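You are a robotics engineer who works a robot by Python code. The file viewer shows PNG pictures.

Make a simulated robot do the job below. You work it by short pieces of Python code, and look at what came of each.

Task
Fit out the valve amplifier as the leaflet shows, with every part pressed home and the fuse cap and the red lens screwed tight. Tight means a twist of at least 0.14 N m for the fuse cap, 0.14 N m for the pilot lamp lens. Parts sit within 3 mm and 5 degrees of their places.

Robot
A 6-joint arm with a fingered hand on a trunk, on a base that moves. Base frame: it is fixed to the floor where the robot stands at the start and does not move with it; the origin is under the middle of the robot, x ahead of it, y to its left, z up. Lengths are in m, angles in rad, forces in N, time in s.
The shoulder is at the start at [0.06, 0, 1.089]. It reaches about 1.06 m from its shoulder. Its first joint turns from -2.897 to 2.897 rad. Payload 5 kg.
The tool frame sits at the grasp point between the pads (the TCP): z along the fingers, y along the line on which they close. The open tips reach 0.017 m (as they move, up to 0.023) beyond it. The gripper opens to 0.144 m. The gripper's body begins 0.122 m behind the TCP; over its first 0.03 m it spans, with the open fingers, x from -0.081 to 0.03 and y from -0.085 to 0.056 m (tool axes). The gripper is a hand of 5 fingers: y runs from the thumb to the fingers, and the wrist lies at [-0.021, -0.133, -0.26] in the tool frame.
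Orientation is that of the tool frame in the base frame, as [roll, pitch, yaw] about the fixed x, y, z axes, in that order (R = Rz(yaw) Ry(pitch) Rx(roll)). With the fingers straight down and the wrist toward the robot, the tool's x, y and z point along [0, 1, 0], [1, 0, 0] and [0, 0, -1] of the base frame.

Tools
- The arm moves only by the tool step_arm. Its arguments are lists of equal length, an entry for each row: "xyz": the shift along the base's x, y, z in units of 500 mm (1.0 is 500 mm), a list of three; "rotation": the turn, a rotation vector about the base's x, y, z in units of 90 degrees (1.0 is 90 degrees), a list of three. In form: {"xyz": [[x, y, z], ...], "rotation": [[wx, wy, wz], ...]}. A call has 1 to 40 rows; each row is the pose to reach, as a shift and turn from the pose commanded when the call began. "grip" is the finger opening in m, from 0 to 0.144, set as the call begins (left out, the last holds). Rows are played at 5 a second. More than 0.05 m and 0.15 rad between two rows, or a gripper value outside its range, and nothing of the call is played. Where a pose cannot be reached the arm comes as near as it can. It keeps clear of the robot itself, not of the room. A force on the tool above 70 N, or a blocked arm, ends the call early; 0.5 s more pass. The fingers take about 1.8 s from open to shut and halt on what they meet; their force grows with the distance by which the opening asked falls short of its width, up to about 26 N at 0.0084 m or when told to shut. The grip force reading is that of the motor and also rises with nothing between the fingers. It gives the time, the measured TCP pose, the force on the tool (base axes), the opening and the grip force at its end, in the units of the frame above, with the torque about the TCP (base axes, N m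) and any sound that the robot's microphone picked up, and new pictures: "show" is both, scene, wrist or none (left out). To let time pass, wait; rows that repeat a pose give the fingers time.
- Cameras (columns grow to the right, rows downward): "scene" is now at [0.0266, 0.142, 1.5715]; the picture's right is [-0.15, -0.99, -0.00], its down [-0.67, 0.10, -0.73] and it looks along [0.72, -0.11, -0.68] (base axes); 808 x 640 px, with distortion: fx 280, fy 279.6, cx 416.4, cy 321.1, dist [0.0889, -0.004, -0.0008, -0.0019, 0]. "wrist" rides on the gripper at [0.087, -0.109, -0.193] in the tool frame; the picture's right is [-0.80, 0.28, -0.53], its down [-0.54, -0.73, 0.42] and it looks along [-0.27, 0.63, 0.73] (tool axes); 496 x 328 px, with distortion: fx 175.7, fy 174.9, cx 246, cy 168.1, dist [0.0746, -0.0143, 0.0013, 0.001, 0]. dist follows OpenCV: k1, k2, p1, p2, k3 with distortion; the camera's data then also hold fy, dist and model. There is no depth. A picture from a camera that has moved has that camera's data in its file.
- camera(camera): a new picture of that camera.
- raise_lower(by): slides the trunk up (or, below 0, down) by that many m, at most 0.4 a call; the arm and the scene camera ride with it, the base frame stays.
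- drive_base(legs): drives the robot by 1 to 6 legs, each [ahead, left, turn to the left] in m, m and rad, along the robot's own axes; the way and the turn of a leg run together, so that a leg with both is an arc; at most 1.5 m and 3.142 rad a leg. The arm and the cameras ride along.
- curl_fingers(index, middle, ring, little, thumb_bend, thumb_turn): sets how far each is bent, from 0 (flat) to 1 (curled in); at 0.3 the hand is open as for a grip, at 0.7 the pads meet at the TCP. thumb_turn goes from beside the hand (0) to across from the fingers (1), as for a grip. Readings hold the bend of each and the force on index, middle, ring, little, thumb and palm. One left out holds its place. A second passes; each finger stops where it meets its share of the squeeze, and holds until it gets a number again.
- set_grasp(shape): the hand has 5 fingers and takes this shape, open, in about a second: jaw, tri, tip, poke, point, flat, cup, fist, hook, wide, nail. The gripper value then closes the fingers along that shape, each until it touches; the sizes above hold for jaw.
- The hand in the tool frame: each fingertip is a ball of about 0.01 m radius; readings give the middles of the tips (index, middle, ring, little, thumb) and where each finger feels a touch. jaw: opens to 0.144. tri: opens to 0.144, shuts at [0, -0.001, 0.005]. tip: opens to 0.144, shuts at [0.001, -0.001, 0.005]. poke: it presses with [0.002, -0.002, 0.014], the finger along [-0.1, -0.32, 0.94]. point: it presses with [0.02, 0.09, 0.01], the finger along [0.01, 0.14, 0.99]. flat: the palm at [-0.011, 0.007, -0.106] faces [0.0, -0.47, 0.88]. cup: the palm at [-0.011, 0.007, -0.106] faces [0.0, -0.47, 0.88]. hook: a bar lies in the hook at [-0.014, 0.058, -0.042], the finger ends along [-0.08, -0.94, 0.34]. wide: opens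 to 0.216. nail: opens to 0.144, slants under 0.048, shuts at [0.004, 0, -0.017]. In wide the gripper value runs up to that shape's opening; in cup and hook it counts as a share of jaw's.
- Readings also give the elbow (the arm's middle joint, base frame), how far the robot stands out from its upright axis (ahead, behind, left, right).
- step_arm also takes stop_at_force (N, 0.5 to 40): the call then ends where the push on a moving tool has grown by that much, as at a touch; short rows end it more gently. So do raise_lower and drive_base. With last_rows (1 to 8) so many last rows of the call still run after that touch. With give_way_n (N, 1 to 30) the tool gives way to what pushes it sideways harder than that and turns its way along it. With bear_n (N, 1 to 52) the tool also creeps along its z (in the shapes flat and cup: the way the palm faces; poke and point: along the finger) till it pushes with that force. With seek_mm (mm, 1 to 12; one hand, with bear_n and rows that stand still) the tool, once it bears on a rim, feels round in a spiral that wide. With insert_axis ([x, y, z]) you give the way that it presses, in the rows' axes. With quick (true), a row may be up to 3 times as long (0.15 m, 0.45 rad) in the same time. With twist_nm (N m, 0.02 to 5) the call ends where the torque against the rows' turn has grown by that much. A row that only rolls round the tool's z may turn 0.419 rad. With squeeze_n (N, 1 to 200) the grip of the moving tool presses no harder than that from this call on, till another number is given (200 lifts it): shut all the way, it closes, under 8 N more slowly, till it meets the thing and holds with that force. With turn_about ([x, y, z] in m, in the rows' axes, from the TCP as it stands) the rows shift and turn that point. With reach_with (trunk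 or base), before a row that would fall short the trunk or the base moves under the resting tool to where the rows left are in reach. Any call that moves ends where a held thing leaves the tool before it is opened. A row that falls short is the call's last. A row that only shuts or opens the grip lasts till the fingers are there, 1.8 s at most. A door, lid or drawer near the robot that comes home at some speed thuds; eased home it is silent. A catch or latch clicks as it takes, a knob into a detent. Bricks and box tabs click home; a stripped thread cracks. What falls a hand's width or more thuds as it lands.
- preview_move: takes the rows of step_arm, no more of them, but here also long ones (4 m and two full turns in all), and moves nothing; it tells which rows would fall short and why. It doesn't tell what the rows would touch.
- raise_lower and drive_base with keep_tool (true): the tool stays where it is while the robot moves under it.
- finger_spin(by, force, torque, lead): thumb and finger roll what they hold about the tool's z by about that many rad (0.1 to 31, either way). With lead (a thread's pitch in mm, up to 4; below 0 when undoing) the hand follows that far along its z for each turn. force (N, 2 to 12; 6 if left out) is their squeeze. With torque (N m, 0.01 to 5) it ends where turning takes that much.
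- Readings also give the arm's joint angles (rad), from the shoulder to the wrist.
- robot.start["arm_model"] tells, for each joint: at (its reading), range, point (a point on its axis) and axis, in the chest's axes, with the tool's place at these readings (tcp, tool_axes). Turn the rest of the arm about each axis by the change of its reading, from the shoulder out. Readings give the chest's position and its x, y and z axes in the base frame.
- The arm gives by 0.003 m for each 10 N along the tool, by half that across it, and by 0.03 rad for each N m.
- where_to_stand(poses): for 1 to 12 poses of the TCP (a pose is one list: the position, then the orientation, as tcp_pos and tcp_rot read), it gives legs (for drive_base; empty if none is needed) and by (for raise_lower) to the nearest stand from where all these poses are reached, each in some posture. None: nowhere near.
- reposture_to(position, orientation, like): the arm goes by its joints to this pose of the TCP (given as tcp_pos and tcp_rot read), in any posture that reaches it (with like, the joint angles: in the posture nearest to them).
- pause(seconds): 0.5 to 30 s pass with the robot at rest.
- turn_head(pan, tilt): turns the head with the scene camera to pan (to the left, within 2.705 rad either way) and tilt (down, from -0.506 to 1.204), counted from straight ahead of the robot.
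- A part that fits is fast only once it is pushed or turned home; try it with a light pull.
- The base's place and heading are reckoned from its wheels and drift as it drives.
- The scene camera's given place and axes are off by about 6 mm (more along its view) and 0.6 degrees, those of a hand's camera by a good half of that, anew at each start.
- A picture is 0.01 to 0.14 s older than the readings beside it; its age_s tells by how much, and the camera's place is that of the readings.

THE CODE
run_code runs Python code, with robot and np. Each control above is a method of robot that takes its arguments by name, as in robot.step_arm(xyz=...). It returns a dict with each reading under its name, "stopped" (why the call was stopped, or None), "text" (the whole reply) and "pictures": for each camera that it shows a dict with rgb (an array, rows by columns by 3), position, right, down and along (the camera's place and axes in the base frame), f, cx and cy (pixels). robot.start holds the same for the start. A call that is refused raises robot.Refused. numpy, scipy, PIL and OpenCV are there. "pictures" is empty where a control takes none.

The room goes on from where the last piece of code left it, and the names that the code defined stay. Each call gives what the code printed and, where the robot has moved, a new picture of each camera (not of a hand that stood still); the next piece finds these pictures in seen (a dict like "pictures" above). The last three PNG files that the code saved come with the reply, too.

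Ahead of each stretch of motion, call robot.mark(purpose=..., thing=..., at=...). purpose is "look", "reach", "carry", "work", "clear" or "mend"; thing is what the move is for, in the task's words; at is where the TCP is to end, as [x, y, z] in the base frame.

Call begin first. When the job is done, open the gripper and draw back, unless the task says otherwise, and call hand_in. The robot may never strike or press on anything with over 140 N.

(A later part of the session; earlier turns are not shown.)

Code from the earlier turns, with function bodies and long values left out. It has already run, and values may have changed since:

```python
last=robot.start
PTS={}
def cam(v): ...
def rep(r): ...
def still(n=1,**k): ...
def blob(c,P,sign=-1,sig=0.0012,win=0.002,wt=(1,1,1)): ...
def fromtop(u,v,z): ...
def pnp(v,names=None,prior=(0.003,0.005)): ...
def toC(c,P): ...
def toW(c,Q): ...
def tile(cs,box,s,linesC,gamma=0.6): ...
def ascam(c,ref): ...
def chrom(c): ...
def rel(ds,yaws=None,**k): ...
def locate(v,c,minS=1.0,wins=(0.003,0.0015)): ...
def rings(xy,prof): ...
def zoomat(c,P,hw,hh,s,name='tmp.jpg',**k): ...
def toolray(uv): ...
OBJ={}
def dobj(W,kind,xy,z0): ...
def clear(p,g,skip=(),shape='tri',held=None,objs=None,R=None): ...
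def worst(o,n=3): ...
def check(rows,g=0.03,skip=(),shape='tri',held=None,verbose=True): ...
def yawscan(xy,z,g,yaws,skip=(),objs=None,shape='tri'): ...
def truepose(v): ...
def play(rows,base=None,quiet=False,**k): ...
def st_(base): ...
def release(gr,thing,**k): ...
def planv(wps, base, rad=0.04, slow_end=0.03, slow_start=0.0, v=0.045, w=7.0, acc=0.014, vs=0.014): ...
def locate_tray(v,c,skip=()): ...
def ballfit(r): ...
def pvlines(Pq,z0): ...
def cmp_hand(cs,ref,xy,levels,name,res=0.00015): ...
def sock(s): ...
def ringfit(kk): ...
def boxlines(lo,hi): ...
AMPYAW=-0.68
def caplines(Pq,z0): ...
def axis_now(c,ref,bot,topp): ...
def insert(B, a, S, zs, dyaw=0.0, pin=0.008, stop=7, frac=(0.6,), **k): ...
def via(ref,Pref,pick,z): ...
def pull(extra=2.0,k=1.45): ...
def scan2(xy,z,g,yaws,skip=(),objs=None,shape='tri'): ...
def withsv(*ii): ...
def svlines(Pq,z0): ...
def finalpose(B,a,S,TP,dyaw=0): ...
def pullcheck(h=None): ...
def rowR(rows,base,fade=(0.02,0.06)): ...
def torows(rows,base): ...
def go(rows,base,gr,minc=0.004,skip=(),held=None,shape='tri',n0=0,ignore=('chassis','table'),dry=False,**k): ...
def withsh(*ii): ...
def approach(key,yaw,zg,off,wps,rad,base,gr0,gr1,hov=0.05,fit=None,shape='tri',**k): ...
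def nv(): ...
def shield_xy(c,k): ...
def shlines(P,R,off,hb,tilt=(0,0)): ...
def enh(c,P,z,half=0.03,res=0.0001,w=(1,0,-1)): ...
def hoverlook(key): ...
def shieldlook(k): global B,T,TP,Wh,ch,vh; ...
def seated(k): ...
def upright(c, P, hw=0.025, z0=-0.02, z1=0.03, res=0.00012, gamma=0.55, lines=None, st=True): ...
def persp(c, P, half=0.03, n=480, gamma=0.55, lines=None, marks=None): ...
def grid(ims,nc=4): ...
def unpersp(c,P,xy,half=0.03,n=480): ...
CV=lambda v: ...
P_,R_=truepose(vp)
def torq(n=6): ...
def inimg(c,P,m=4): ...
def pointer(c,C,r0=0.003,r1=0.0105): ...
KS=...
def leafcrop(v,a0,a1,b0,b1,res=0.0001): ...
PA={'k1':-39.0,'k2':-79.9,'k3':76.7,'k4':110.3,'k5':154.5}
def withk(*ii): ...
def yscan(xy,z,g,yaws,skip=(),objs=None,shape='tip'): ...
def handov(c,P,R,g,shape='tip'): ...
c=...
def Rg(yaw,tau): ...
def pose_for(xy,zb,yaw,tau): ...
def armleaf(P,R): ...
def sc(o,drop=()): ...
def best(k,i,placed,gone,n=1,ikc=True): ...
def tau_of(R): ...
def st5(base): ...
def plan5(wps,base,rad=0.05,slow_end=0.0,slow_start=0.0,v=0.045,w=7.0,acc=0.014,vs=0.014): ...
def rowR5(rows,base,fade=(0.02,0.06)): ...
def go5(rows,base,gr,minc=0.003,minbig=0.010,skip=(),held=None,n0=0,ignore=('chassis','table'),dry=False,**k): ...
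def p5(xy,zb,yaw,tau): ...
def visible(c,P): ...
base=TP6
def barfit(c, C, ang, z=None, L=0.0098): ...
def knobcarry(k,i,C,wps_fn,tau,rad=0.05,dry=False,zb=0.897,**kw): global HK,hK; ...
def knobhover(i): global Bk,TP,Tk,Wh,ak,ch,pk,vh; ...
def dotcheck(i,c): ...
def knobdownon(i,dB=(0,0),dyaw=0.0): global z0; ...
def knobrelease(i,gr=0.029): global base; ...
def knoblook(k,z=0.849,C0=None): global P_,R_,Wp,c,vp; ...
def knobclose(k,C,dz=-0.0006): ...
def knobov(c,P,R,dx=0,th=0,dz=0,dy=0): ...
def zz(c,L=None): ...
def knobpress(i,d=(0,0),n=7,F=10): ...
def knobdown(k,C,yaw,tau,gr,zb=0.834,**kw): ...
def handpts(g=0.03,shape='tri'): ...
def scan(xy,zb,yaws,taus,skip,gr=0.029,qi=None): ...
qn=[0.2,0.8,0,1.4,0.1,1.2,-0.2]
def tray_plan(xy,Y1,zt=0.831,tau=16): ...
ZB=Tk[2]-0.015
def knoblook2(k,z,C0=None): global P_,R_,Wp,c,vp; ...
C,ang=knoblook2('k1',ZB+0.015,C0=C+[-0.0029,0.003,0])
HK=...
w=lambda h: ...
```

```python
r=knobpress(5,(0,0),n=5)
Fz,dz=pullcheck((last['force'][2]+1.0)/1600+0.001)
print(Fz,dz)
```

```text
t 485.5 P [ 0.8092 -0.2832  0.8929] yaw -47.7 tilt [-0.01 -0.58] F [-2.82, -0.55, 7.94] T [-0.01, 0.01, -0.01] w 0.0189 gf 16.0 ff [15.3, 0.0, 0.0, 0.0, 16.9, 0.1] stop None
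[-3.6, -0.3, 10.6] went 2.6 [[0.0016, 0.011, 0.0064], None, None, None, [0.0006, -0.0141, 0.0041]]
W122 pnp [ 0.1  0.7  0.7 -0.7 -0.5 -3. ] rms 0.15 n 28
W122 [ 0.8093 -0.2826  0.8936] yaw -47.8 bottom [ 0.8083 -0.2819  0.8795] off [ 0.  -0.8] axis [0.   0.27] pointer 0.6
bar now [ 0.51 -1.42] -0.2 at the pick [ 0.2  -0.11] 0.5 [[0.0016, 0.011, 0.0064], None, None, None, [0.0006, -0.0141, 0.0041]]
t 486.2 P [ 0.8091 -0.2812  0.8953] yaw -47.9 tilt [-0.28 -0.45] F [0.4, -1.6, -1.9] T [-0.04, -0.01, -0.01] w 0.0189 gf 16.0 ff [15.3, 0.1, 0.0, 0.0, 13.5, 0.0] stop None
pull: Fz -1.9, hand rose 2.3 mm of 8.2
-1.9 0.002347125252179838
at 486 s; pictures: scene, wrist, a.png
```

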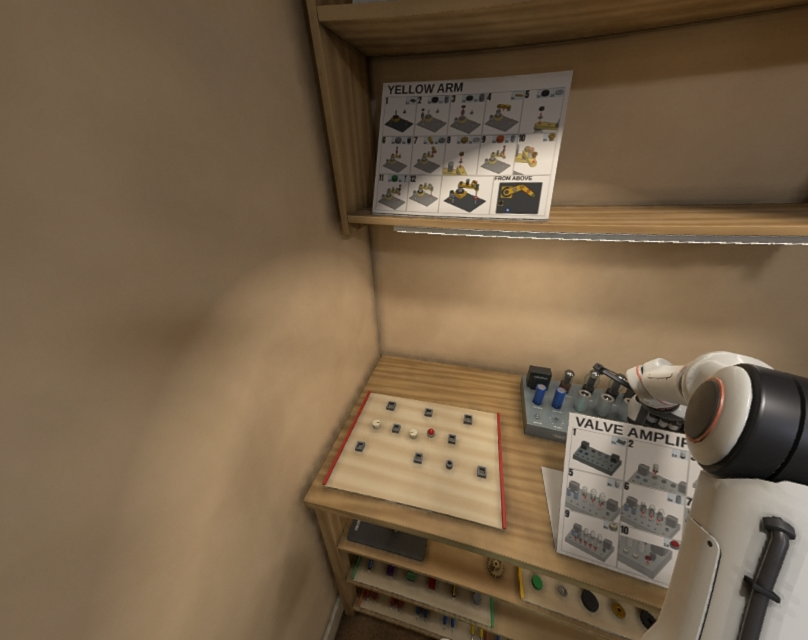

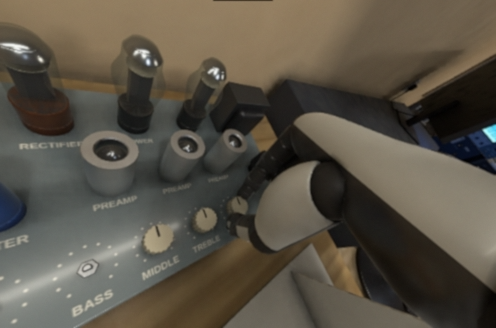

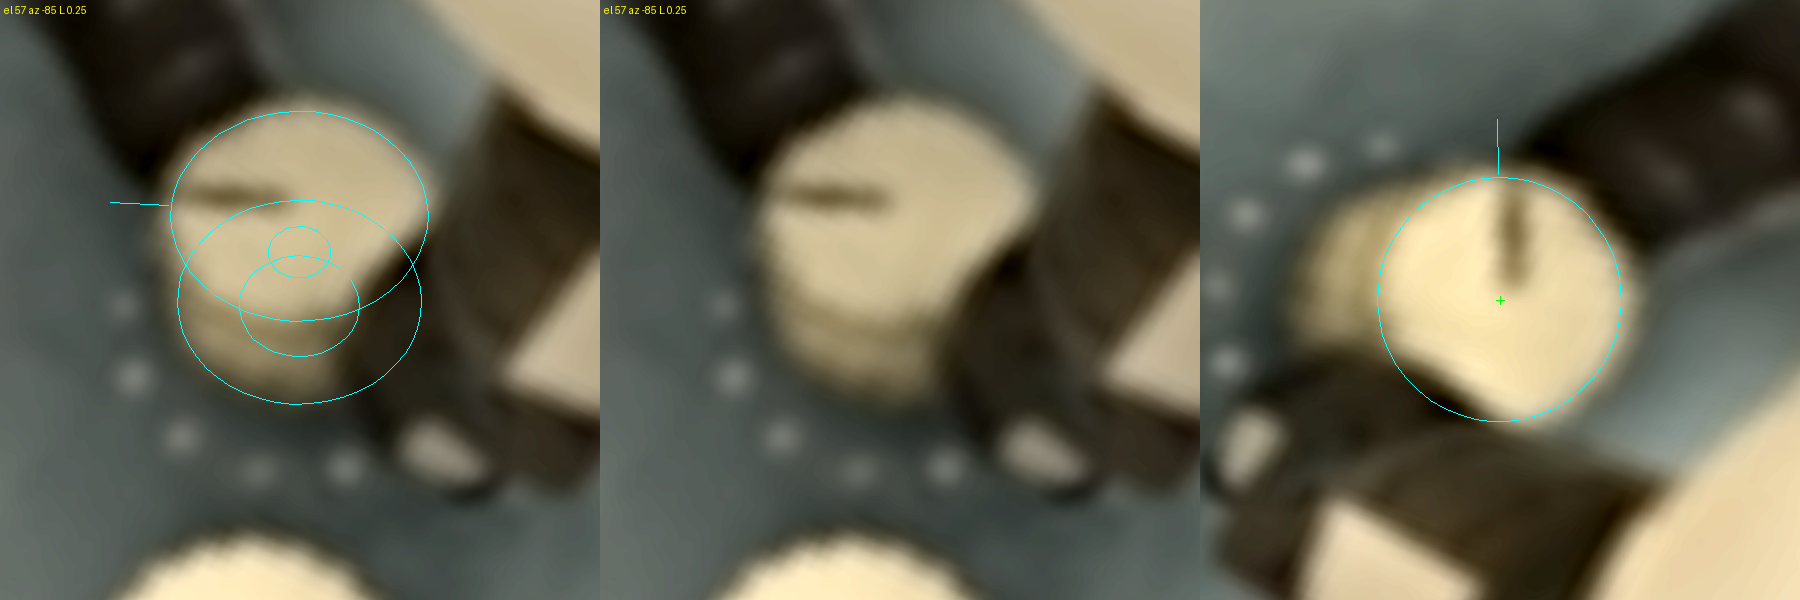

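```python
knobrelease(5)
Y2,T2=18,-8
g=p5(PTS['k2'],0.8335,Y2,T2);hh=g+[0,0,0.04,0,0];b5=st5(base)
wps=[[b5[0],b5[1],0.975,b5[3],0],[0.80,-0.10,1.01,-42,0],[0.77,0.15,1.0,-25,-2],[hh[0]+0.01,hh[1]-0.05,0.95,Y2-4,T2+1],hh]
rows=plan5(wps,base,rad=0.05,slow_start=0.012,slow_end=0.01)
Q=go5(rows,base,0.029,skip=('K5',),dry=True)
```

```text
t 487.7 P [ 0.8102 -0.2803  0.8968] yaw -47.9 tilt [-0.12 -0.28] F [0.14, -0.91, -0.88] T [-0.01, 0.02, -0.01] w 0.0282 gf 0.0 ff [0.0, 0.0, 0.0, 0.1, 0.0, 0.0] stop None
W123 pnp [-1.4 -1.7 -0.6 -1.  -0.3 -0.4] rms 0.09 n 28
[ 0.8087 -0.282   0.8962] -47.887746822753876
bar [ 0.39 -1.07] -0.7 top z if centred 0.8971 side 0.30
rows 22 ikerr 0.0000 [('K4', 12, 0), ('lwall', 13, 21), ('fh', 14, 0), ('S3', 15, 0), ('k2', 27, 21)] big [('leaf', 28), ('lwall', 13), ('leaf_arm', 36)] min|q6| 0.51 dq [0.08 0.06 0.   0.04 0.05 0.06 0.09] qend [-0.83  0.56  0.    1.67 -1.02  0.64  0.98]
at 488 s; pictures: scene, wrist, a.png
```

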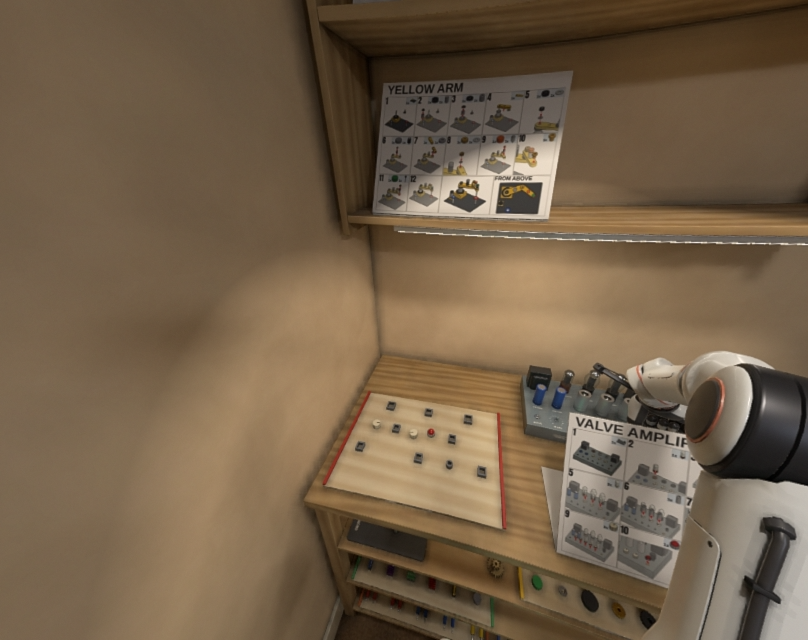

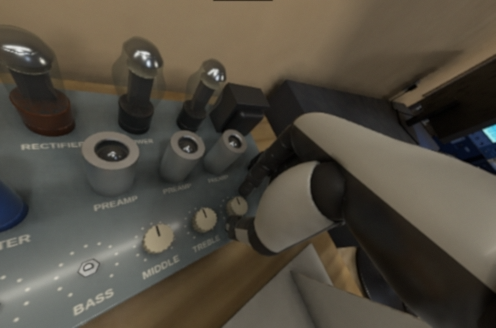

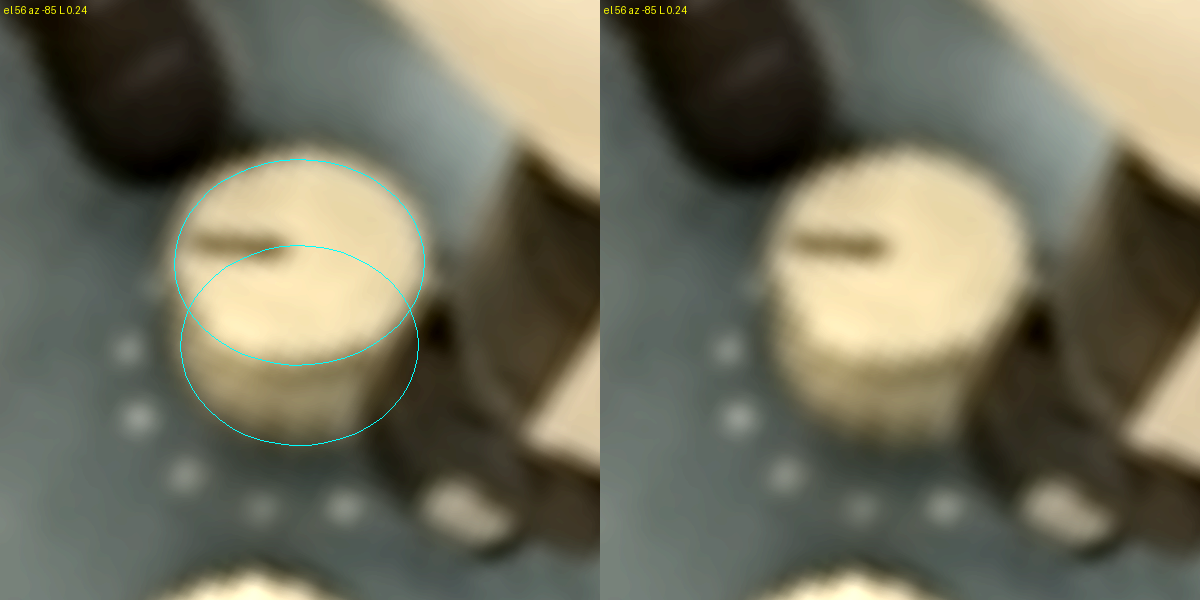

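```python
def knobtops(c,ids):
    for i in ids:
        T=np.r_[KS[i],0.8955];b=barfit(c,T,AMPYAW);d=b[0]-T;dv=T-c['position'];hz=dv[:2]/np.linalg.norm(dv[:2])
        print(i,'bar',np.round(d[:2]*1000,2),'%.1f'%b[1],'top z if centred %.4f'%(0.8955+d[:2]@hz*(-dv[2])/np.linalg.norm(dv[:2])),'side %.2f'%(1000*(d[1]*hz[0]-d[0]*hz[1])),'e %.1f'%b[2])
knobtops(cam('W123'),(3,4,5))
robot.mark(purpose='reach',thing='knob',at=g[:3].tolist())
r=go5(rows,base,0.029,skip=('K5',))
C,ang=knoblook('k2')
```

```text
3 bar [ 0.25 -0.35] 0.1 top z if centred 0.8975 side 0.13 e 1.3
4 bar [ 0.54 -0.69] 1.6 top z if centred 0.8972 side 0.44 e 2.2
5 bar [ 0.39 -1.07] -0.7 top z if centred 0.8971 side 0.30 e 1.3
rows 22 ikerr 0.0000 [('K4', 12, 0), ('lwall', 13, 21), ('fh', 14, 0), ('S3', 15, 0), ('k2', 27, 21)] big [('leaf', 28), ('lwall', 13), ('leaf_arm', 36)] min|q6| 0.51 dq [0.08 0.06 0.   0.04 0.05 0.06 0.09] qend [-0.83  0.56  0.    1.67 -1.02  0.64  0.98]
t 492.8 P [0.6849 0.4506 0.8875] yaw 18.0 tilt [ 2.69 -7.66] F [-0.8, 0.3, -0.5] T [0.0, 0.0, -0.03] w 0.0287 gf 0.0 ff [0.1, 0.0, 0.0, 0.0, 0.1, 0.0] stop None
   aim [ 0.6853  0.4485  0.8884 18.     -8.    ] err [-0.4  2.1 -0.8]
W124 [0.6849 0.4506 0.8875] yaw 18.0 tau -8.1 knob [ 0.6  1.3 -0. ] pointer -79.3 (e 5.82) map -80.6 off pinch [0.0044 0.0005 0.0384]
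at 493 s; pictures: scene, wrist, a.png
```

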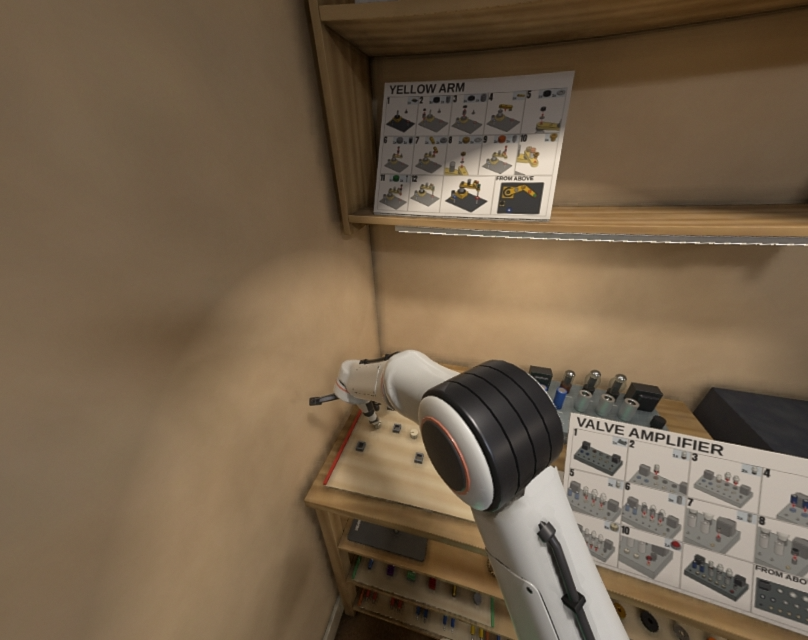

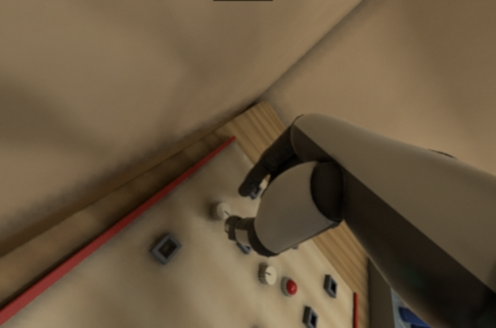

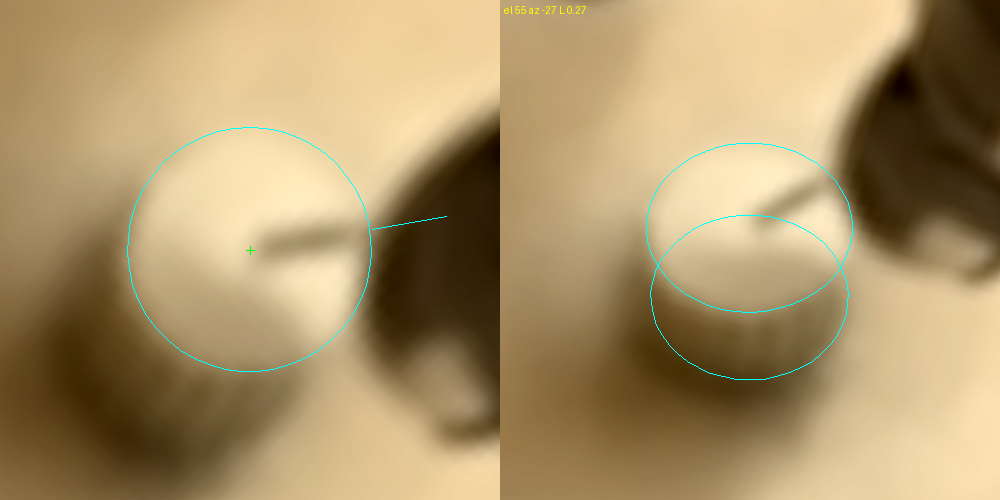

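```python
r=knobdown('k2',C,18,-8,0.033,zb=0.8338,minbig=0.005)
C,ang=knoblook('k2',C0=C)
```

```text
rows 8 ikerr 0.0000 [('lwall', 10, 0), ('st_pv1', 23, 7), ('st_sv1', 27, 7), ('st_cap1', 33, 7), ('rim', 44, 7)] big [('lwall', 10)] min|q6| 0.58 dq [0.   0.02 0.   0.   0.02 0.01 0.02] qend [-0.83  0.62  0.    1.68 -1.11  0.58  1.11]
t 495.2 P [0.6856 0.4484 0.8485] yaw 17.9 tilt [ 2.55 -7.65] F [-0.3, -0.1, -0.2] T [0.05, 0.02, 0.0] w 0.0346 gf 0.0 ff [0.1, 0.1, 0.1, 0.0, 0.1, 0.1] stop None
   aim [ 0.6859  0.4498  0.8487 18.     -8.    ] err [-0.3 -1.4 -0.2]
W125 pnp [ 0.3 -0.1  0.4 -0.2  0.   0.2] rms 0.01 n 1 ['k4']
W125 [0.6859 0.4483 0.8489] yaw 17.9 tau -8.1 knob [ 0.4  0.3 -0. ] pointer -79.4 (e 1.15) map -80.6 off pinch [ 0.0005 -0.0001 -0.0001]
at 495 s; pictures: scene, wrist, a.png
```

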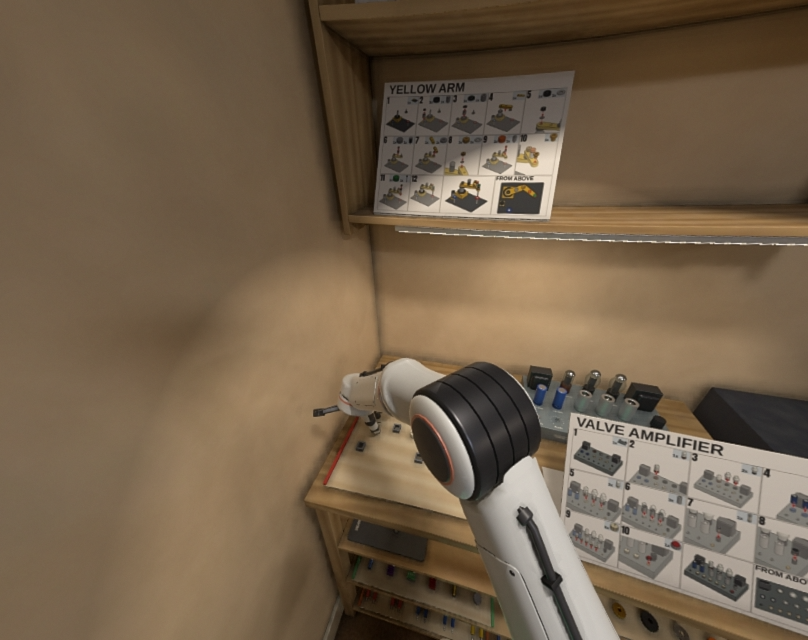

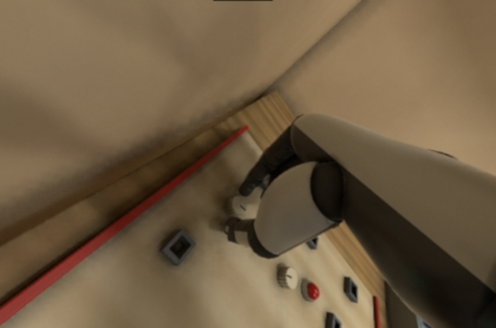

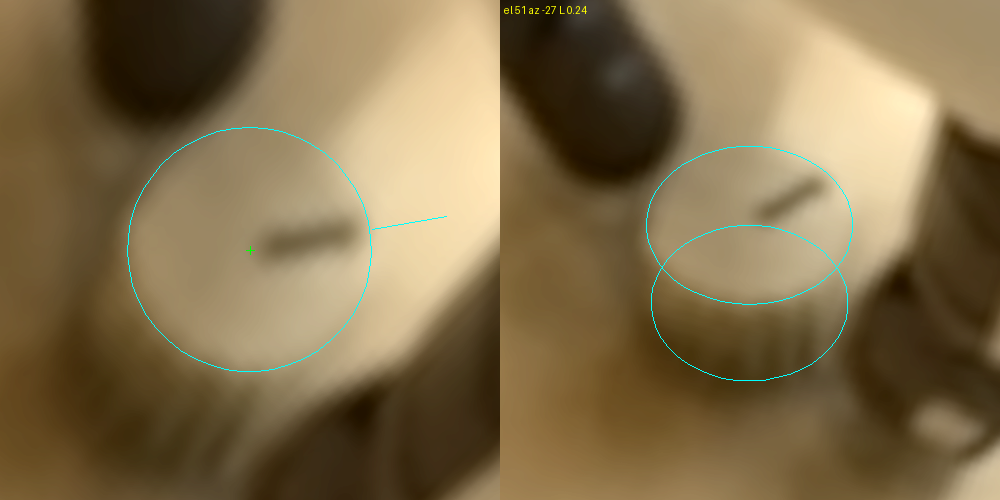

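```python
PA['k2']=-80.0
C,ang=knobclose('k2',C,dz=0.0)
```

```text
t 497.9 P [0.6859 0.4488 0.8494] yaw 17.9 tilt [ 2.12 -7.77] F [0.03, -0.11, 0.19] T [0.01, -0.04, -0.01] w 0.0212 gf 7.1 ff [6.5, 0.0, 0.0, 0.1, 6.5, 0.0] stop None
[[0.0001, 0.0191, 0.0061], [-0.0116, -0.0028, -0.0825], [-0.0365, -0.0058, -0.0928], [-0.0517, -0.0075, -0.0998], [0.0007, -0.021, 0.0036]] [[-0.0002, 0.0129, 0.0058], None, None, None, [0.0009, -0.0112, 0.0041]]
W126 pnp [-0.3  0.  -0.2  0.1 -0.  -0.1] rms 0.01 n 1 ['k4']
W126 [0.6856 0.4488 0.8492] yaw 17.9 tau -8.1 knob [ 0.5  0.2 -0. ] pointer -80.2 (e 2.09) map -80.0 off pinch [-0.      0.0002  0.0004]
at 498 s; pictures: scene, wrist, a.png
```

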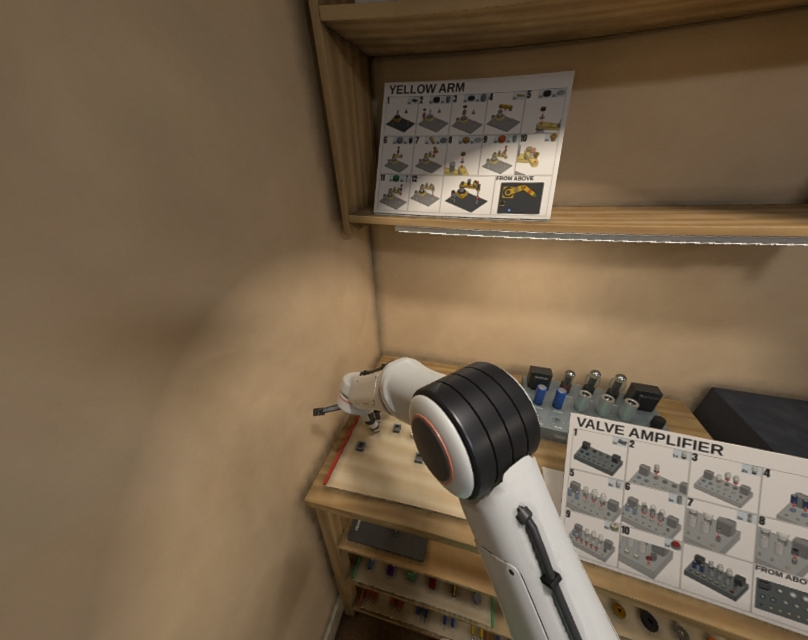

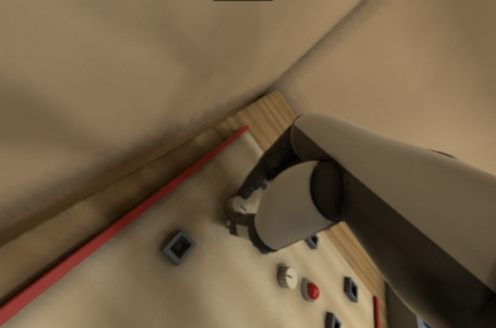

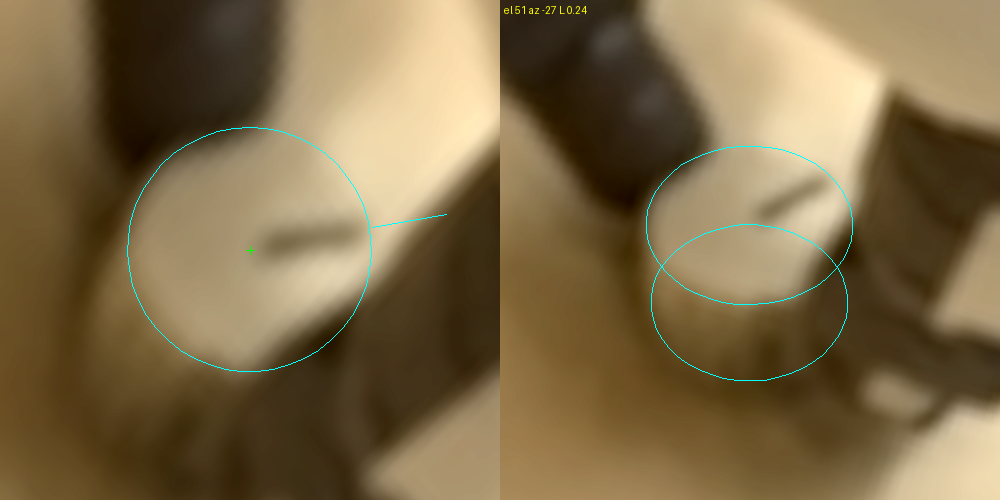

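```python
for w in (lambda h:[[P_[0],P_[1],0.90,18,-8],[0.76,0.38,0.97,36,-8],[0.82,0.15,1.02,75,-8],[h[0]+0.002,h[1]+0.01,1.0,h[3],-8],[h[0],h[1],0.95,h[3],-8]],
          lambda h:[[P_[0],P_[1],0.90,18,-8],[0.79,0.39,0.96,36,-8],[0.83,0.18,1.0,78,-8],[h[0]+0.002,h[1]+0.01,1.0,h[3],-8],[h[0],h[1],0.95,h[3],-8]]):
    Q=knobcarry('k2',1,C,w,-8,dry=True)
print(np.round(Q[::2],2))
scan(KS[1],0.880,[97.2],[-8],('K1',),gr=0.022,qi=Q[-1])
```

```text
hover [ 0.8105 -0.089   0.9122 97.1824 -8.    ]
rows 20 ikerr 0.0000 [('lwall', 12, 0), ('K1', 13, 19), ('cap1', 18, 19), ('K2', 20, 19), ('cap2', 26, 19)] big [('leaf', 44), ('lwall', 12)] min|q6| 0.48 dq [0.1  0.07 0.   0.09 0.33 0.17 0.47] qend [ 0.34  0.83  0.    1.15  0.12  1.7  -2.78]
hover [ 0.8105 -0.089   0.9122 97.1824 -8.    ]
rows 21 ikerr 0.0000 [('lwall', 12, 0), ('K1', 13, 20), ('cap1', 18, 20), ('K2', 20, 20), ('cap2', 26, 20)] big [('leaf', 44), ('lwall', 12)] min|q6| 0.49 dq [0.09 0.06 0.   0.08 0.31 0.17 0.44] qend [ 0.34  0.83  0.    1.15  0.12  1.7  -2.78]
[[-0.83  0.62  0.    1.68 -1.09  0.59  1.08]
 [-0.82  0.58  0.    1.67 -1.03  0.61  0.98]
 [-0.7   0.52  0.    1.62 -0.73  0.53  0.52]
 [-0.53  0.51  0.    1.55 -0.15  0.49 -0.31]
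 [-0.36  0.48  0.    1.56  0.31  0.62 -1.11]
 [-0.2   0.5   0.    1.49  0.43  0.89 -1.65]
 [-0.04  0.56  0.    1.38  0.38  1.22 -2.04]
 [ 0.1   0.6   0.    1.31  0.29  1.44 -2.31]
 [ 0.24  0.67  0.    1.19  0.16  1.68 -2.56]
 [ 0.33  0.78  0.    1.1   0.07  1.8  -2.76]
 [ 0.34  0.82  0.    1.14  0.11  1.71 -2.78]]
  yaw 97.2 tau -8 [('K2', 9), ('cap1', 12), ('cap2', 14), ('K3', 38)] e 0.0000 [ 0.33  0.84  0.    1.17  0.14  1.66 -2.78]
at 498 s; pictures: none, as the robot has not moved
```

```python
r=knobcarry('k2',1,C,w,-8,squeeze_n=16)
knobhover(1)
```

```text
hover [ 0.8105 -0.089   0.9122 97.1824 -8.    ]
rows 21 ikerr 0.0000 [('lwall', 12, 0), ('K1', 13, 20), ('cap1', 18, 20), ('K2', 20, 20), ('cap2', 26, 20)] big [('leaf', 44), ('lwall', 12)] min|q6| 0.49 dq [0.09 0.06 0.   0.08 0.31 0.17 0.44] qend [ 0.34  0.83  0.    1.15  0.12  1.7  -2.78]
t 503.3 P [ 0.8096 -0.0912  0.913 ] yaw 97.3 tilt [7.62 1.15] F [-0.9, -0.3, 1.0] T [-0.01, -0.03, -0.03] w 0.0199 gf 16.4 ff [15.2, 0.0, 0.1, 0.1, 15.1, 0.0] stop None
   aim [ 0.8105 -0.089   0.9122 97.1824 -8.    ] err [-1.  -2.3  0.8]
W127 pnp [ 1.2  1.3 -1.2  1.9 -0.6 -1.9] rms 0.12 n 17
W127 [ 0.8107 -0.0899  0.9118] yaw 97.2 bottom [ 0.8107 -0.0896  0.8966] off [ 0.1 -0.8] axis [ 0.37 -0.61] pointer -0.7
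bar now [-0.18 -0.24] -4.6 at the pick [0.19 0.01] -0.1 [[0.0012, 0.0123, 0.005], None, None, None, [0.0007, -0.0126, 0.0041]]
at 503 s; pictures: scene, wrist, a.png
```

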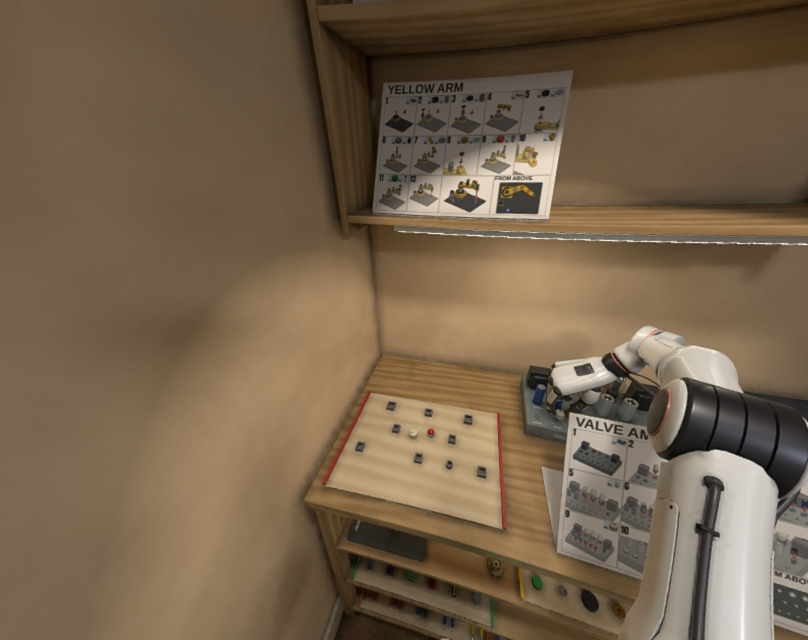

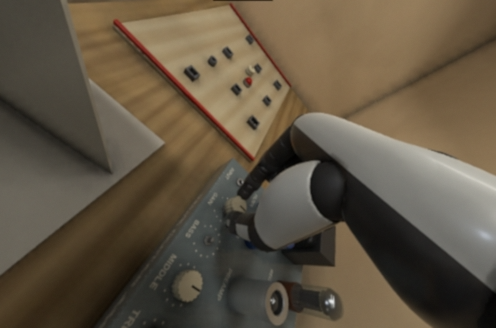

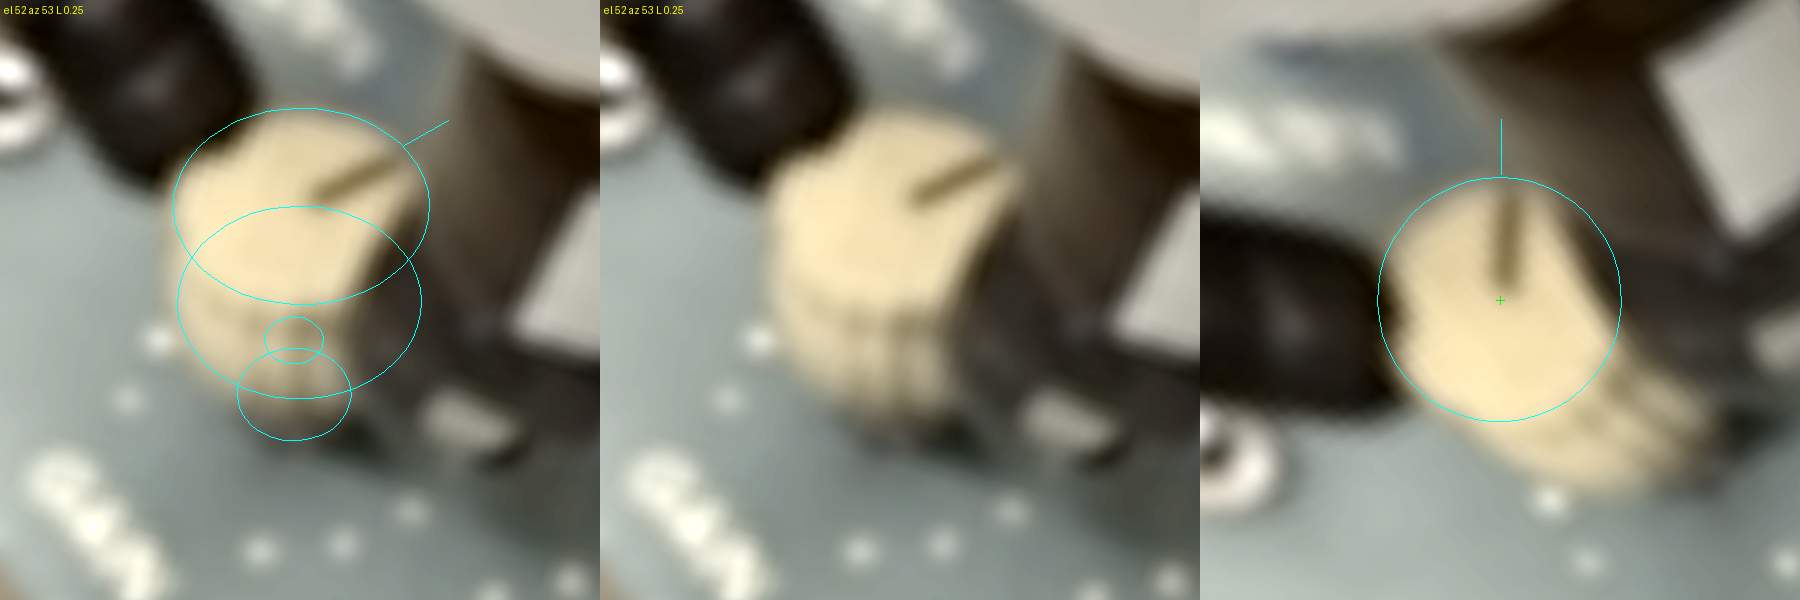

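```python
r=knobdownon(1,dB=(-0.0004,-0.0004),dyaw=2.7)
knobhover(1)
```

```text
shift [ 0.3  1.2 -7.6] turn [-0.61 -0.37  2.7 ]
t 505.7 P [ 0.8099 -0.0886  0.8969] yaw 99.9 tilt [7.73 0.81] F [-0.7, 1.4, -0.7] T [0.03, -0.04, -0.02] w 0.0205 gf 16.0 ff [15.5, 0.0, 0.1, 0.0, 14.6, 0.0] stop stopped in row 9: the force on the tool changed by as much as was asked; the commanded pose now lies on the row's line, as far along as the tool got
    {'heard': 'snap', 'stopped in row 9': "the force on the tool changed by as much as was asked; the commanded pose now lies on the row's line, as far along as the tool got"}
bottom z 0.8805 [[0.0007, 0.0122, 0.005], None, None, None, [0.0005, -0.0124, 0.0036]]
W128 pnp [ 0.7  0.3 -0.5  1.2 -0.3 -0.9] rms 0.11 n 13
W128 [ 0.8106 -0.0883  0.8964] yaw 99.8 bottom [ 0.8106 -0.0882  0.8812] off [-0.   0.6] axis [0.25 0.15] pointer 2.0
bar now [ 0.45 -0.14] -3.0 at the pick [0.19 0.02] -0.1 [[0.0007, 0.0122, 0.005], None, None, None, [0.0005, -0.0124, 0.0036]]
at 506 s; pictures: scene, wrist, a.png
```

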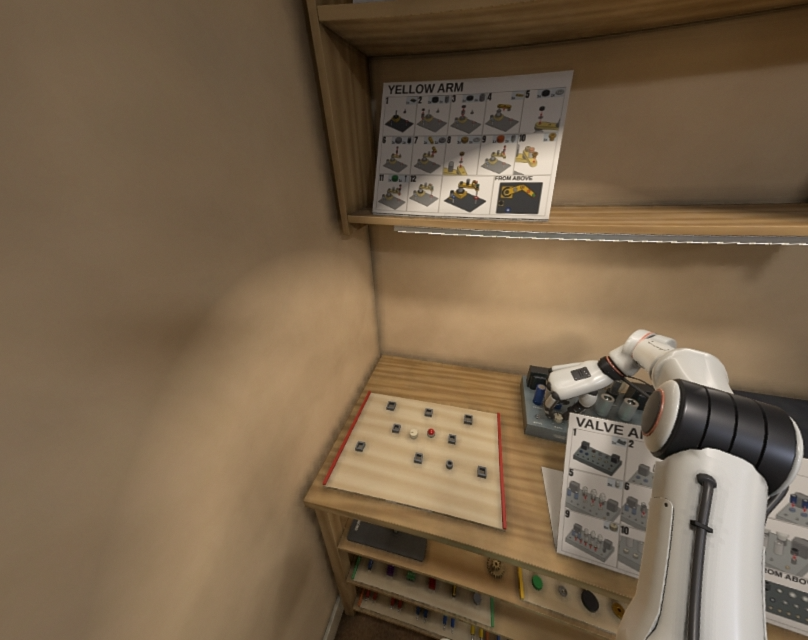

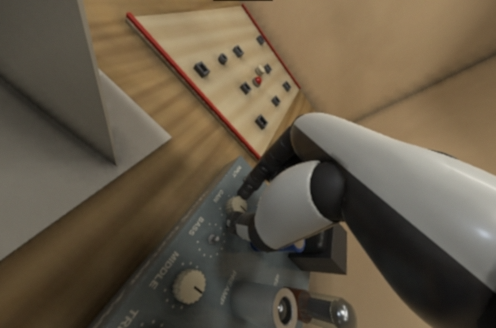

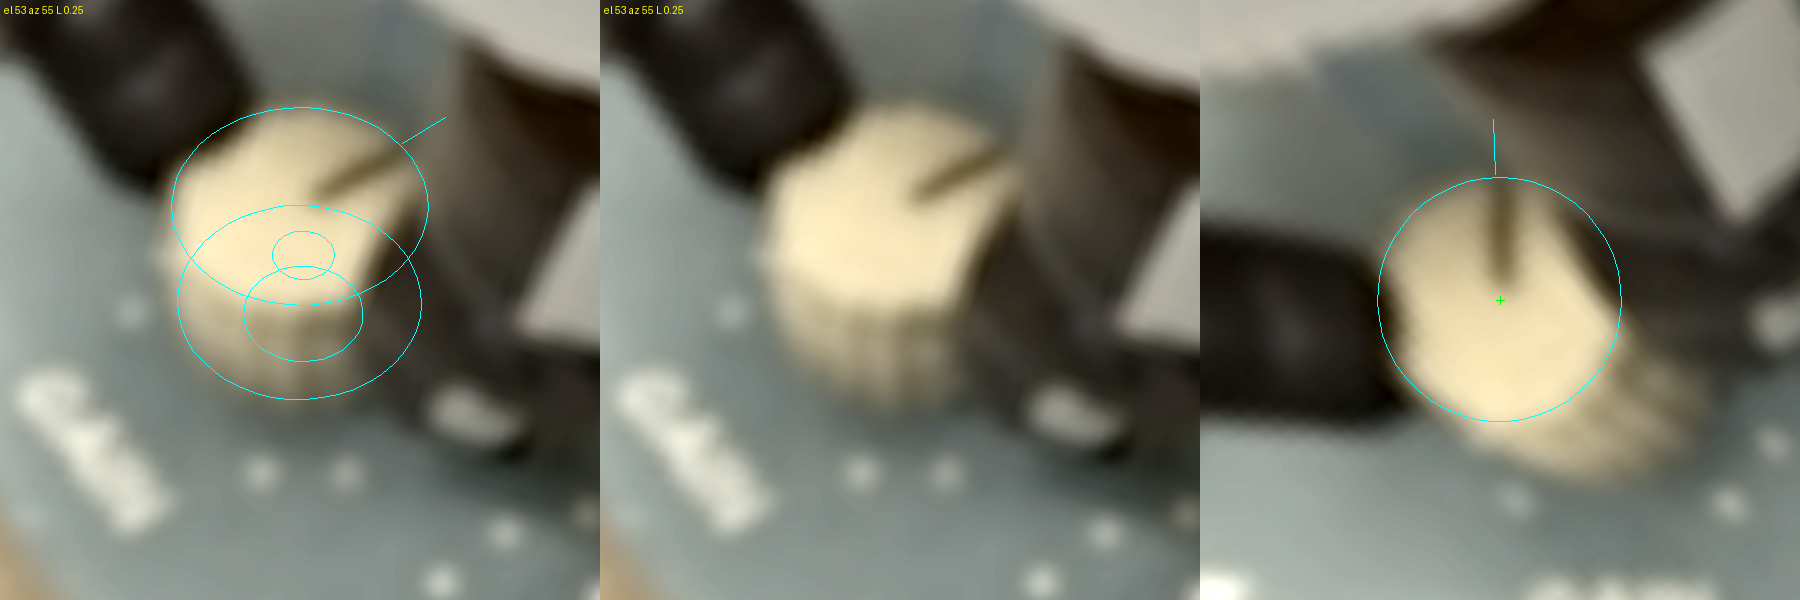

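```python
r=knobpress(1,(0,0),n=5)
print(last['finger forces'])
Fz,dz=pullcheck((last['force'][2]+1.0)/1600+0.001)
```

```text
t 506.8 P [ 0.8105 -0.089   0.896 ] yaw 99.9 tilt [7.9  0.94] F [-1.02, 0.29, 7.96] T [0.05, 0.01, 0.02] w 0.0204 gf 16.5 ff [17.2, 0.1, 0.1, 0.1, 16.6, 0.1] stop None
[-1.8, 0.3, 10.7] went 0.9 [[0.0018, 0.0122, 0.0062], None, None, None, [0.0014, -0.0122, 0.004]]
W129 pnp [ 0.5  0.7 -0.9  1.  -0.2 -1. ] rms 0.11 n 13
W129 [ 0.8109 -0.0883  0.8951] yaw 99.8 bottom [ 0.811  -0.0882  0.8799] off [0.4 0.6] axis [0.08 0.03] pointer 1.9
bar now [0.96 0.8 ] -4.4 at the pick [0.19 0.02] -0.1 [[0.0018, 0.0122, 0.0062], None, None, None, [0.0014, -0.0122, 0.004]]
[17.2, 0.1, 0.1, 0.1, 16.6, 0.1]
t 507.5 P [ 0.811  -0.0901  0.8976] yaw 100.0 tilt [7.75 0.8 ] F [1.3, -0.9, -3.6] T [0.0, 0.03, -0.04] w 0.02 gf 16.2 ff [14.0, 0.0, 0.0, 0.0, 15.1, 0.1] stop None
pull: Fz -3.6, hand rose 1.6 mm of 8.3
at 508 s; pictures: scene, wrist, a.png
```

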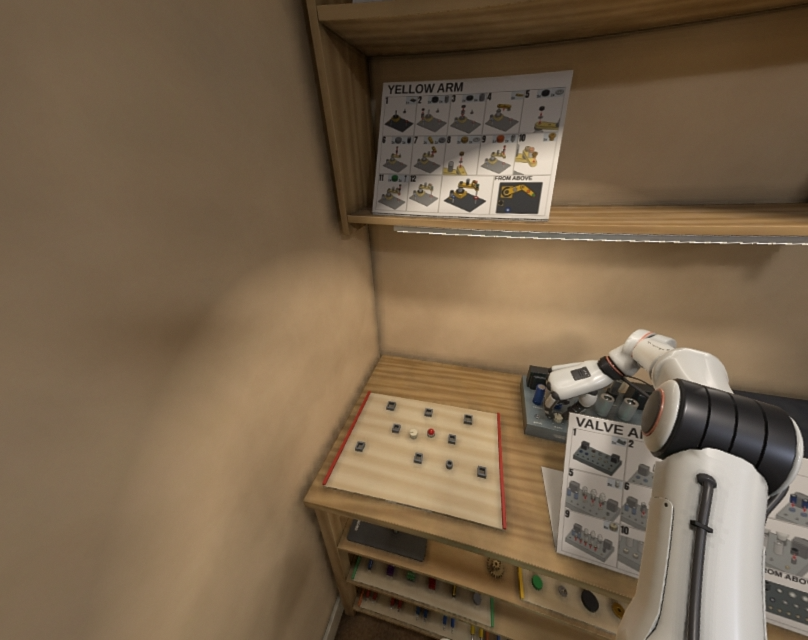

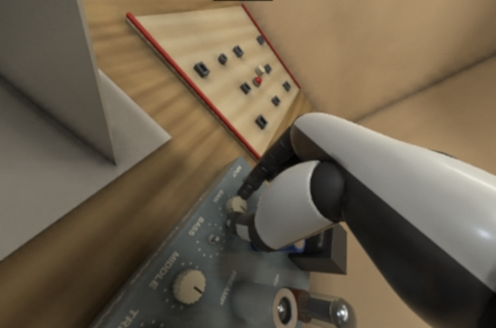

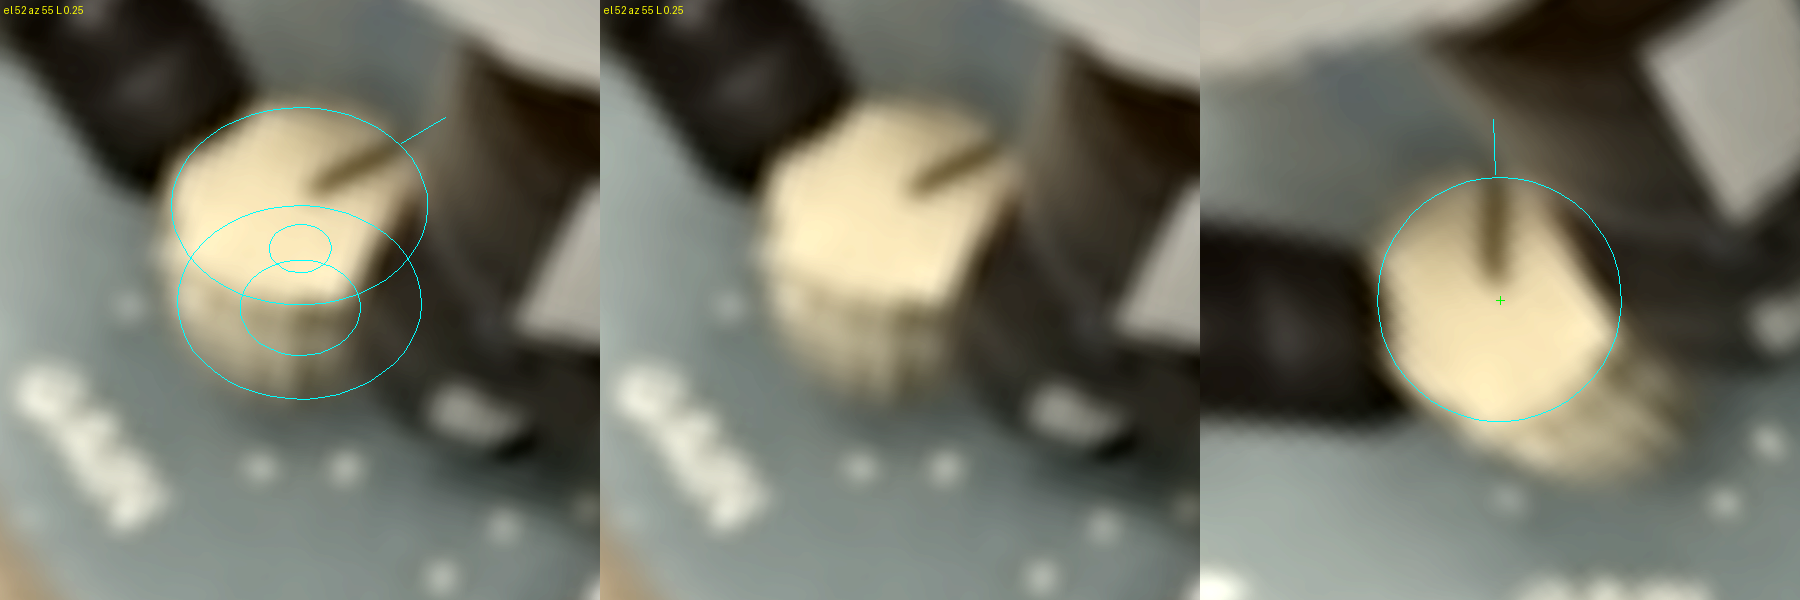

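```python
knobrelease(1);knobtops(cam('W130'),(1,3))
print('K2');scan(KS[2],0.880,[-50,-53,-56],[0,4,8,12],('K2',),gr=0.029,qi=qn)
print('k4 pick');scan(PTS['k4'],0.834,[55,59,62],[0,4,8,12],('k4',),gr=0.033,qi=[-0.4,0.5,0,1.8,0.5,0.5,-1.2])
```

```text
t 508.8 P [ 0.8111 -0.0899  0.8983] yaw 99.9 tilt [7.72 0.77] F [-0.13, -0.57, -1.05] T [-0.01, 0.01, -0.02] w 0.03 gf 0.1 ff [0.1, 0.0, 0.1, 0.0, 0.0, 0.0] stop None
W130 pnp [-0.6  1.6 -0.2  0.9 -0.2 -0. ] rms 0.11 n 14
[ 0.8104 -0.0883  0.8981] 99.89040429718435
bar [1.31 0.98] -1.1 top z if centred 0.8974 side -0.49
1 bar [1.31 0.98] -1.1 top z if centred 0.8974 side -0.49 e 1.7
3 bar [0.84 0.12] -0.3 top z if centred 0.8972 side -0.12 e 1.2
K2
  yaw -50 tau 0 [('S1', 2), ('K1', 9), ('K3', 10), ('S2', 29)] e 0.0000 [ 0.09  0.47  0.    1.79 -1.06  0.67  1.3 ]
  yaw -53 tau 0 [('S1', 4), ('K1', 7), ('K3', 8), ('S2', 28)] e 0.0000 [ 0.08  0.48  0.    1.77 -1.07  0.72  1.33]
  yaw -56 tau 0 [('K1', 6), ('S1', 6), ('K3', 6), ('S2', 28)] e 0.0000 [ 0.07  0.49  0.    1.75 -1.08  0.77  1.36]
  yaw -50 tau 4 [('S1', 5), ('K3', 9), ('K1', 10), ('leaf', 17)] e 0.0000 [ 0.11  0.45  0.    1.83 -1.05  0.57  1.37]
  yaw -53 tau 4 [('S1', 7), ('K3', 7), ('K1', 8), ('leaf', 20)] e 0.0000 [ 0.1   0.46  0.    1.82 -1.07  0.62  1.41]
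  yaw -56 tau 4 [('K3', 6), ('K1', 7), ('S1', 10), ('leaf', 23)] e 0.0000 [ 0.09  0.46  0.    1.81 -1.08  0.67  1.45]
  yaw -50 tau 8 [('leaf', 6), ('S1', 8), ('K3', 8), ('K1', 10)] e 0.0000 [ 0.14  0.43  0.    1.88 -1.05  0.48  1.45]
  yaw -53 tau 8 [('K3', 7), ('leaf', 8), ('K1', 9), ('S1', 10)] e 0.0000 [ 0.12  0.43  0.    1.87 -1.08  0.52  1.5 ]
  yaw -56 tau 8 [('K3', 5), ('K1', 7), ('leaf', 11), ('S1', 13)] e 0.0000 [ 0.11  0.44  0.    1.86 -1.1   0.57  1.54]
  yaw -50 tau 12 [('leaf', -5), ('leaf_arm', 0), ('K3', 7), ('K1', 11)] e 0.0000 [ 0.17  0.41  0.    1.92 -1.07  0.38  1.55]
  yaw -53 tau 12 [('leaf', -4), ('leaf_arm', 1), ('K3', 6), ('K1', 9)] e 0.0000 [ 0.15  0.41  0.    1.92 -1.11  0.43  1.61]
  yaw -56 tau 12 [('leaf', -2), ('leaf_arm', 3), ('K3', 4), ('K1', 8)] e 0.0000 [ 0.13  0.42  0.    1.91 -1.13  0.48  1.66]
k4 pick
  yaw 55 tau 0 [('st_cap1', 4), ('lens', 22), ('st_sv2', 23), ('st_rect', 51)] e 0.0000 [-0.43  0.46  0.    1.96  1.03  0.4  -1.64]
  yaw 59 tau 0 [('st_cap1', 3), ('lens', 20), ('st_sv2', 25), ('st_rect', 52)] e 0.0000 [-0.41  0.47  0.    1.93  0.99  0.46 -1.7 ]
  yaw 62 tau 0 [('st_cap1', 2), ('lens', 18), ('st_sv2', 27), ('st_rect', 54)] e 0.0000 [-0.4   0.48  0.    1.92  0.96  0.51 -1.75]
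  yaw 55 tau 4 [('st_cap1', 5), ('lens', 21), ('st_sv2', 24), ('st_rect', 46)] e 0.0000 [-0.4   0.48  0.    1.92  0.99  0.49 -1.63]
  yaw 59 tau 4 [('st_cap1', 3), ('lens', 19), ('st_sv2', 26), ('st_rect', 48)] e 0.0000 [-0.39  0.5   0.    1.9   0.95  0.55 -1.69]
  yaw 62 tau 4 [('st_cap1', 2), ('lens', 17), ('st_sv2', 27), ('st_rect', 49)] e 0.0000 [-0.38  0.51  0.    1.87  0.91  0.6  -1.72]
  yaw 55 tau 8 [('st_cap1', 5), ('lens', 20), ('st_sv2', 25), ('st_rect', 42)] e 0.0000 [-0.37  0.51  0.    1.89  0.96  0.58 -1.63]
  yaw 59 tau 8 [('st_cap1', 3), ('lens', 18), ('st_sv2', 26), ('st_rect', 44)] e 0.0000 [-0.36  0.53  0.    1.86  0.91  0.64 -1.68]
  yaw 62 tau 8 [('st_cap1', 2), ('lens', 17), ('st_sv2', 28), ('st_rect', 45)] e 0.0000 [-0.35  0.54  0.    1.83  0.87  0.69 -1.71]
  yaw 55 tau 12 [('st_cap1', 5), ('lens', 20), ('st_sv2', 25), ('st_rect', 38)] e 0.0000 [-0.34  0.54  0.    1.85  0.93  0.67 -1.63]
  yaw 59 tau 12 [('st_cap1', 4), ('lens', 18), ('st_sv2', 27), ('st_rect', 39)] e 0.0000 [-0.33  0.56  0.    1.82  0.87  0.73 -1.67]
  yaw 62 tau 12 [('st_cap1', 3), ('lens', 16), ('st_sv2', 28), ('st_rect', 41)] e 0.0000 [-0.33  0.58  0.    1.79  0.83  0.78 -1.7 ]
at 509 s; pictures: scene, wrist, a.png
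```

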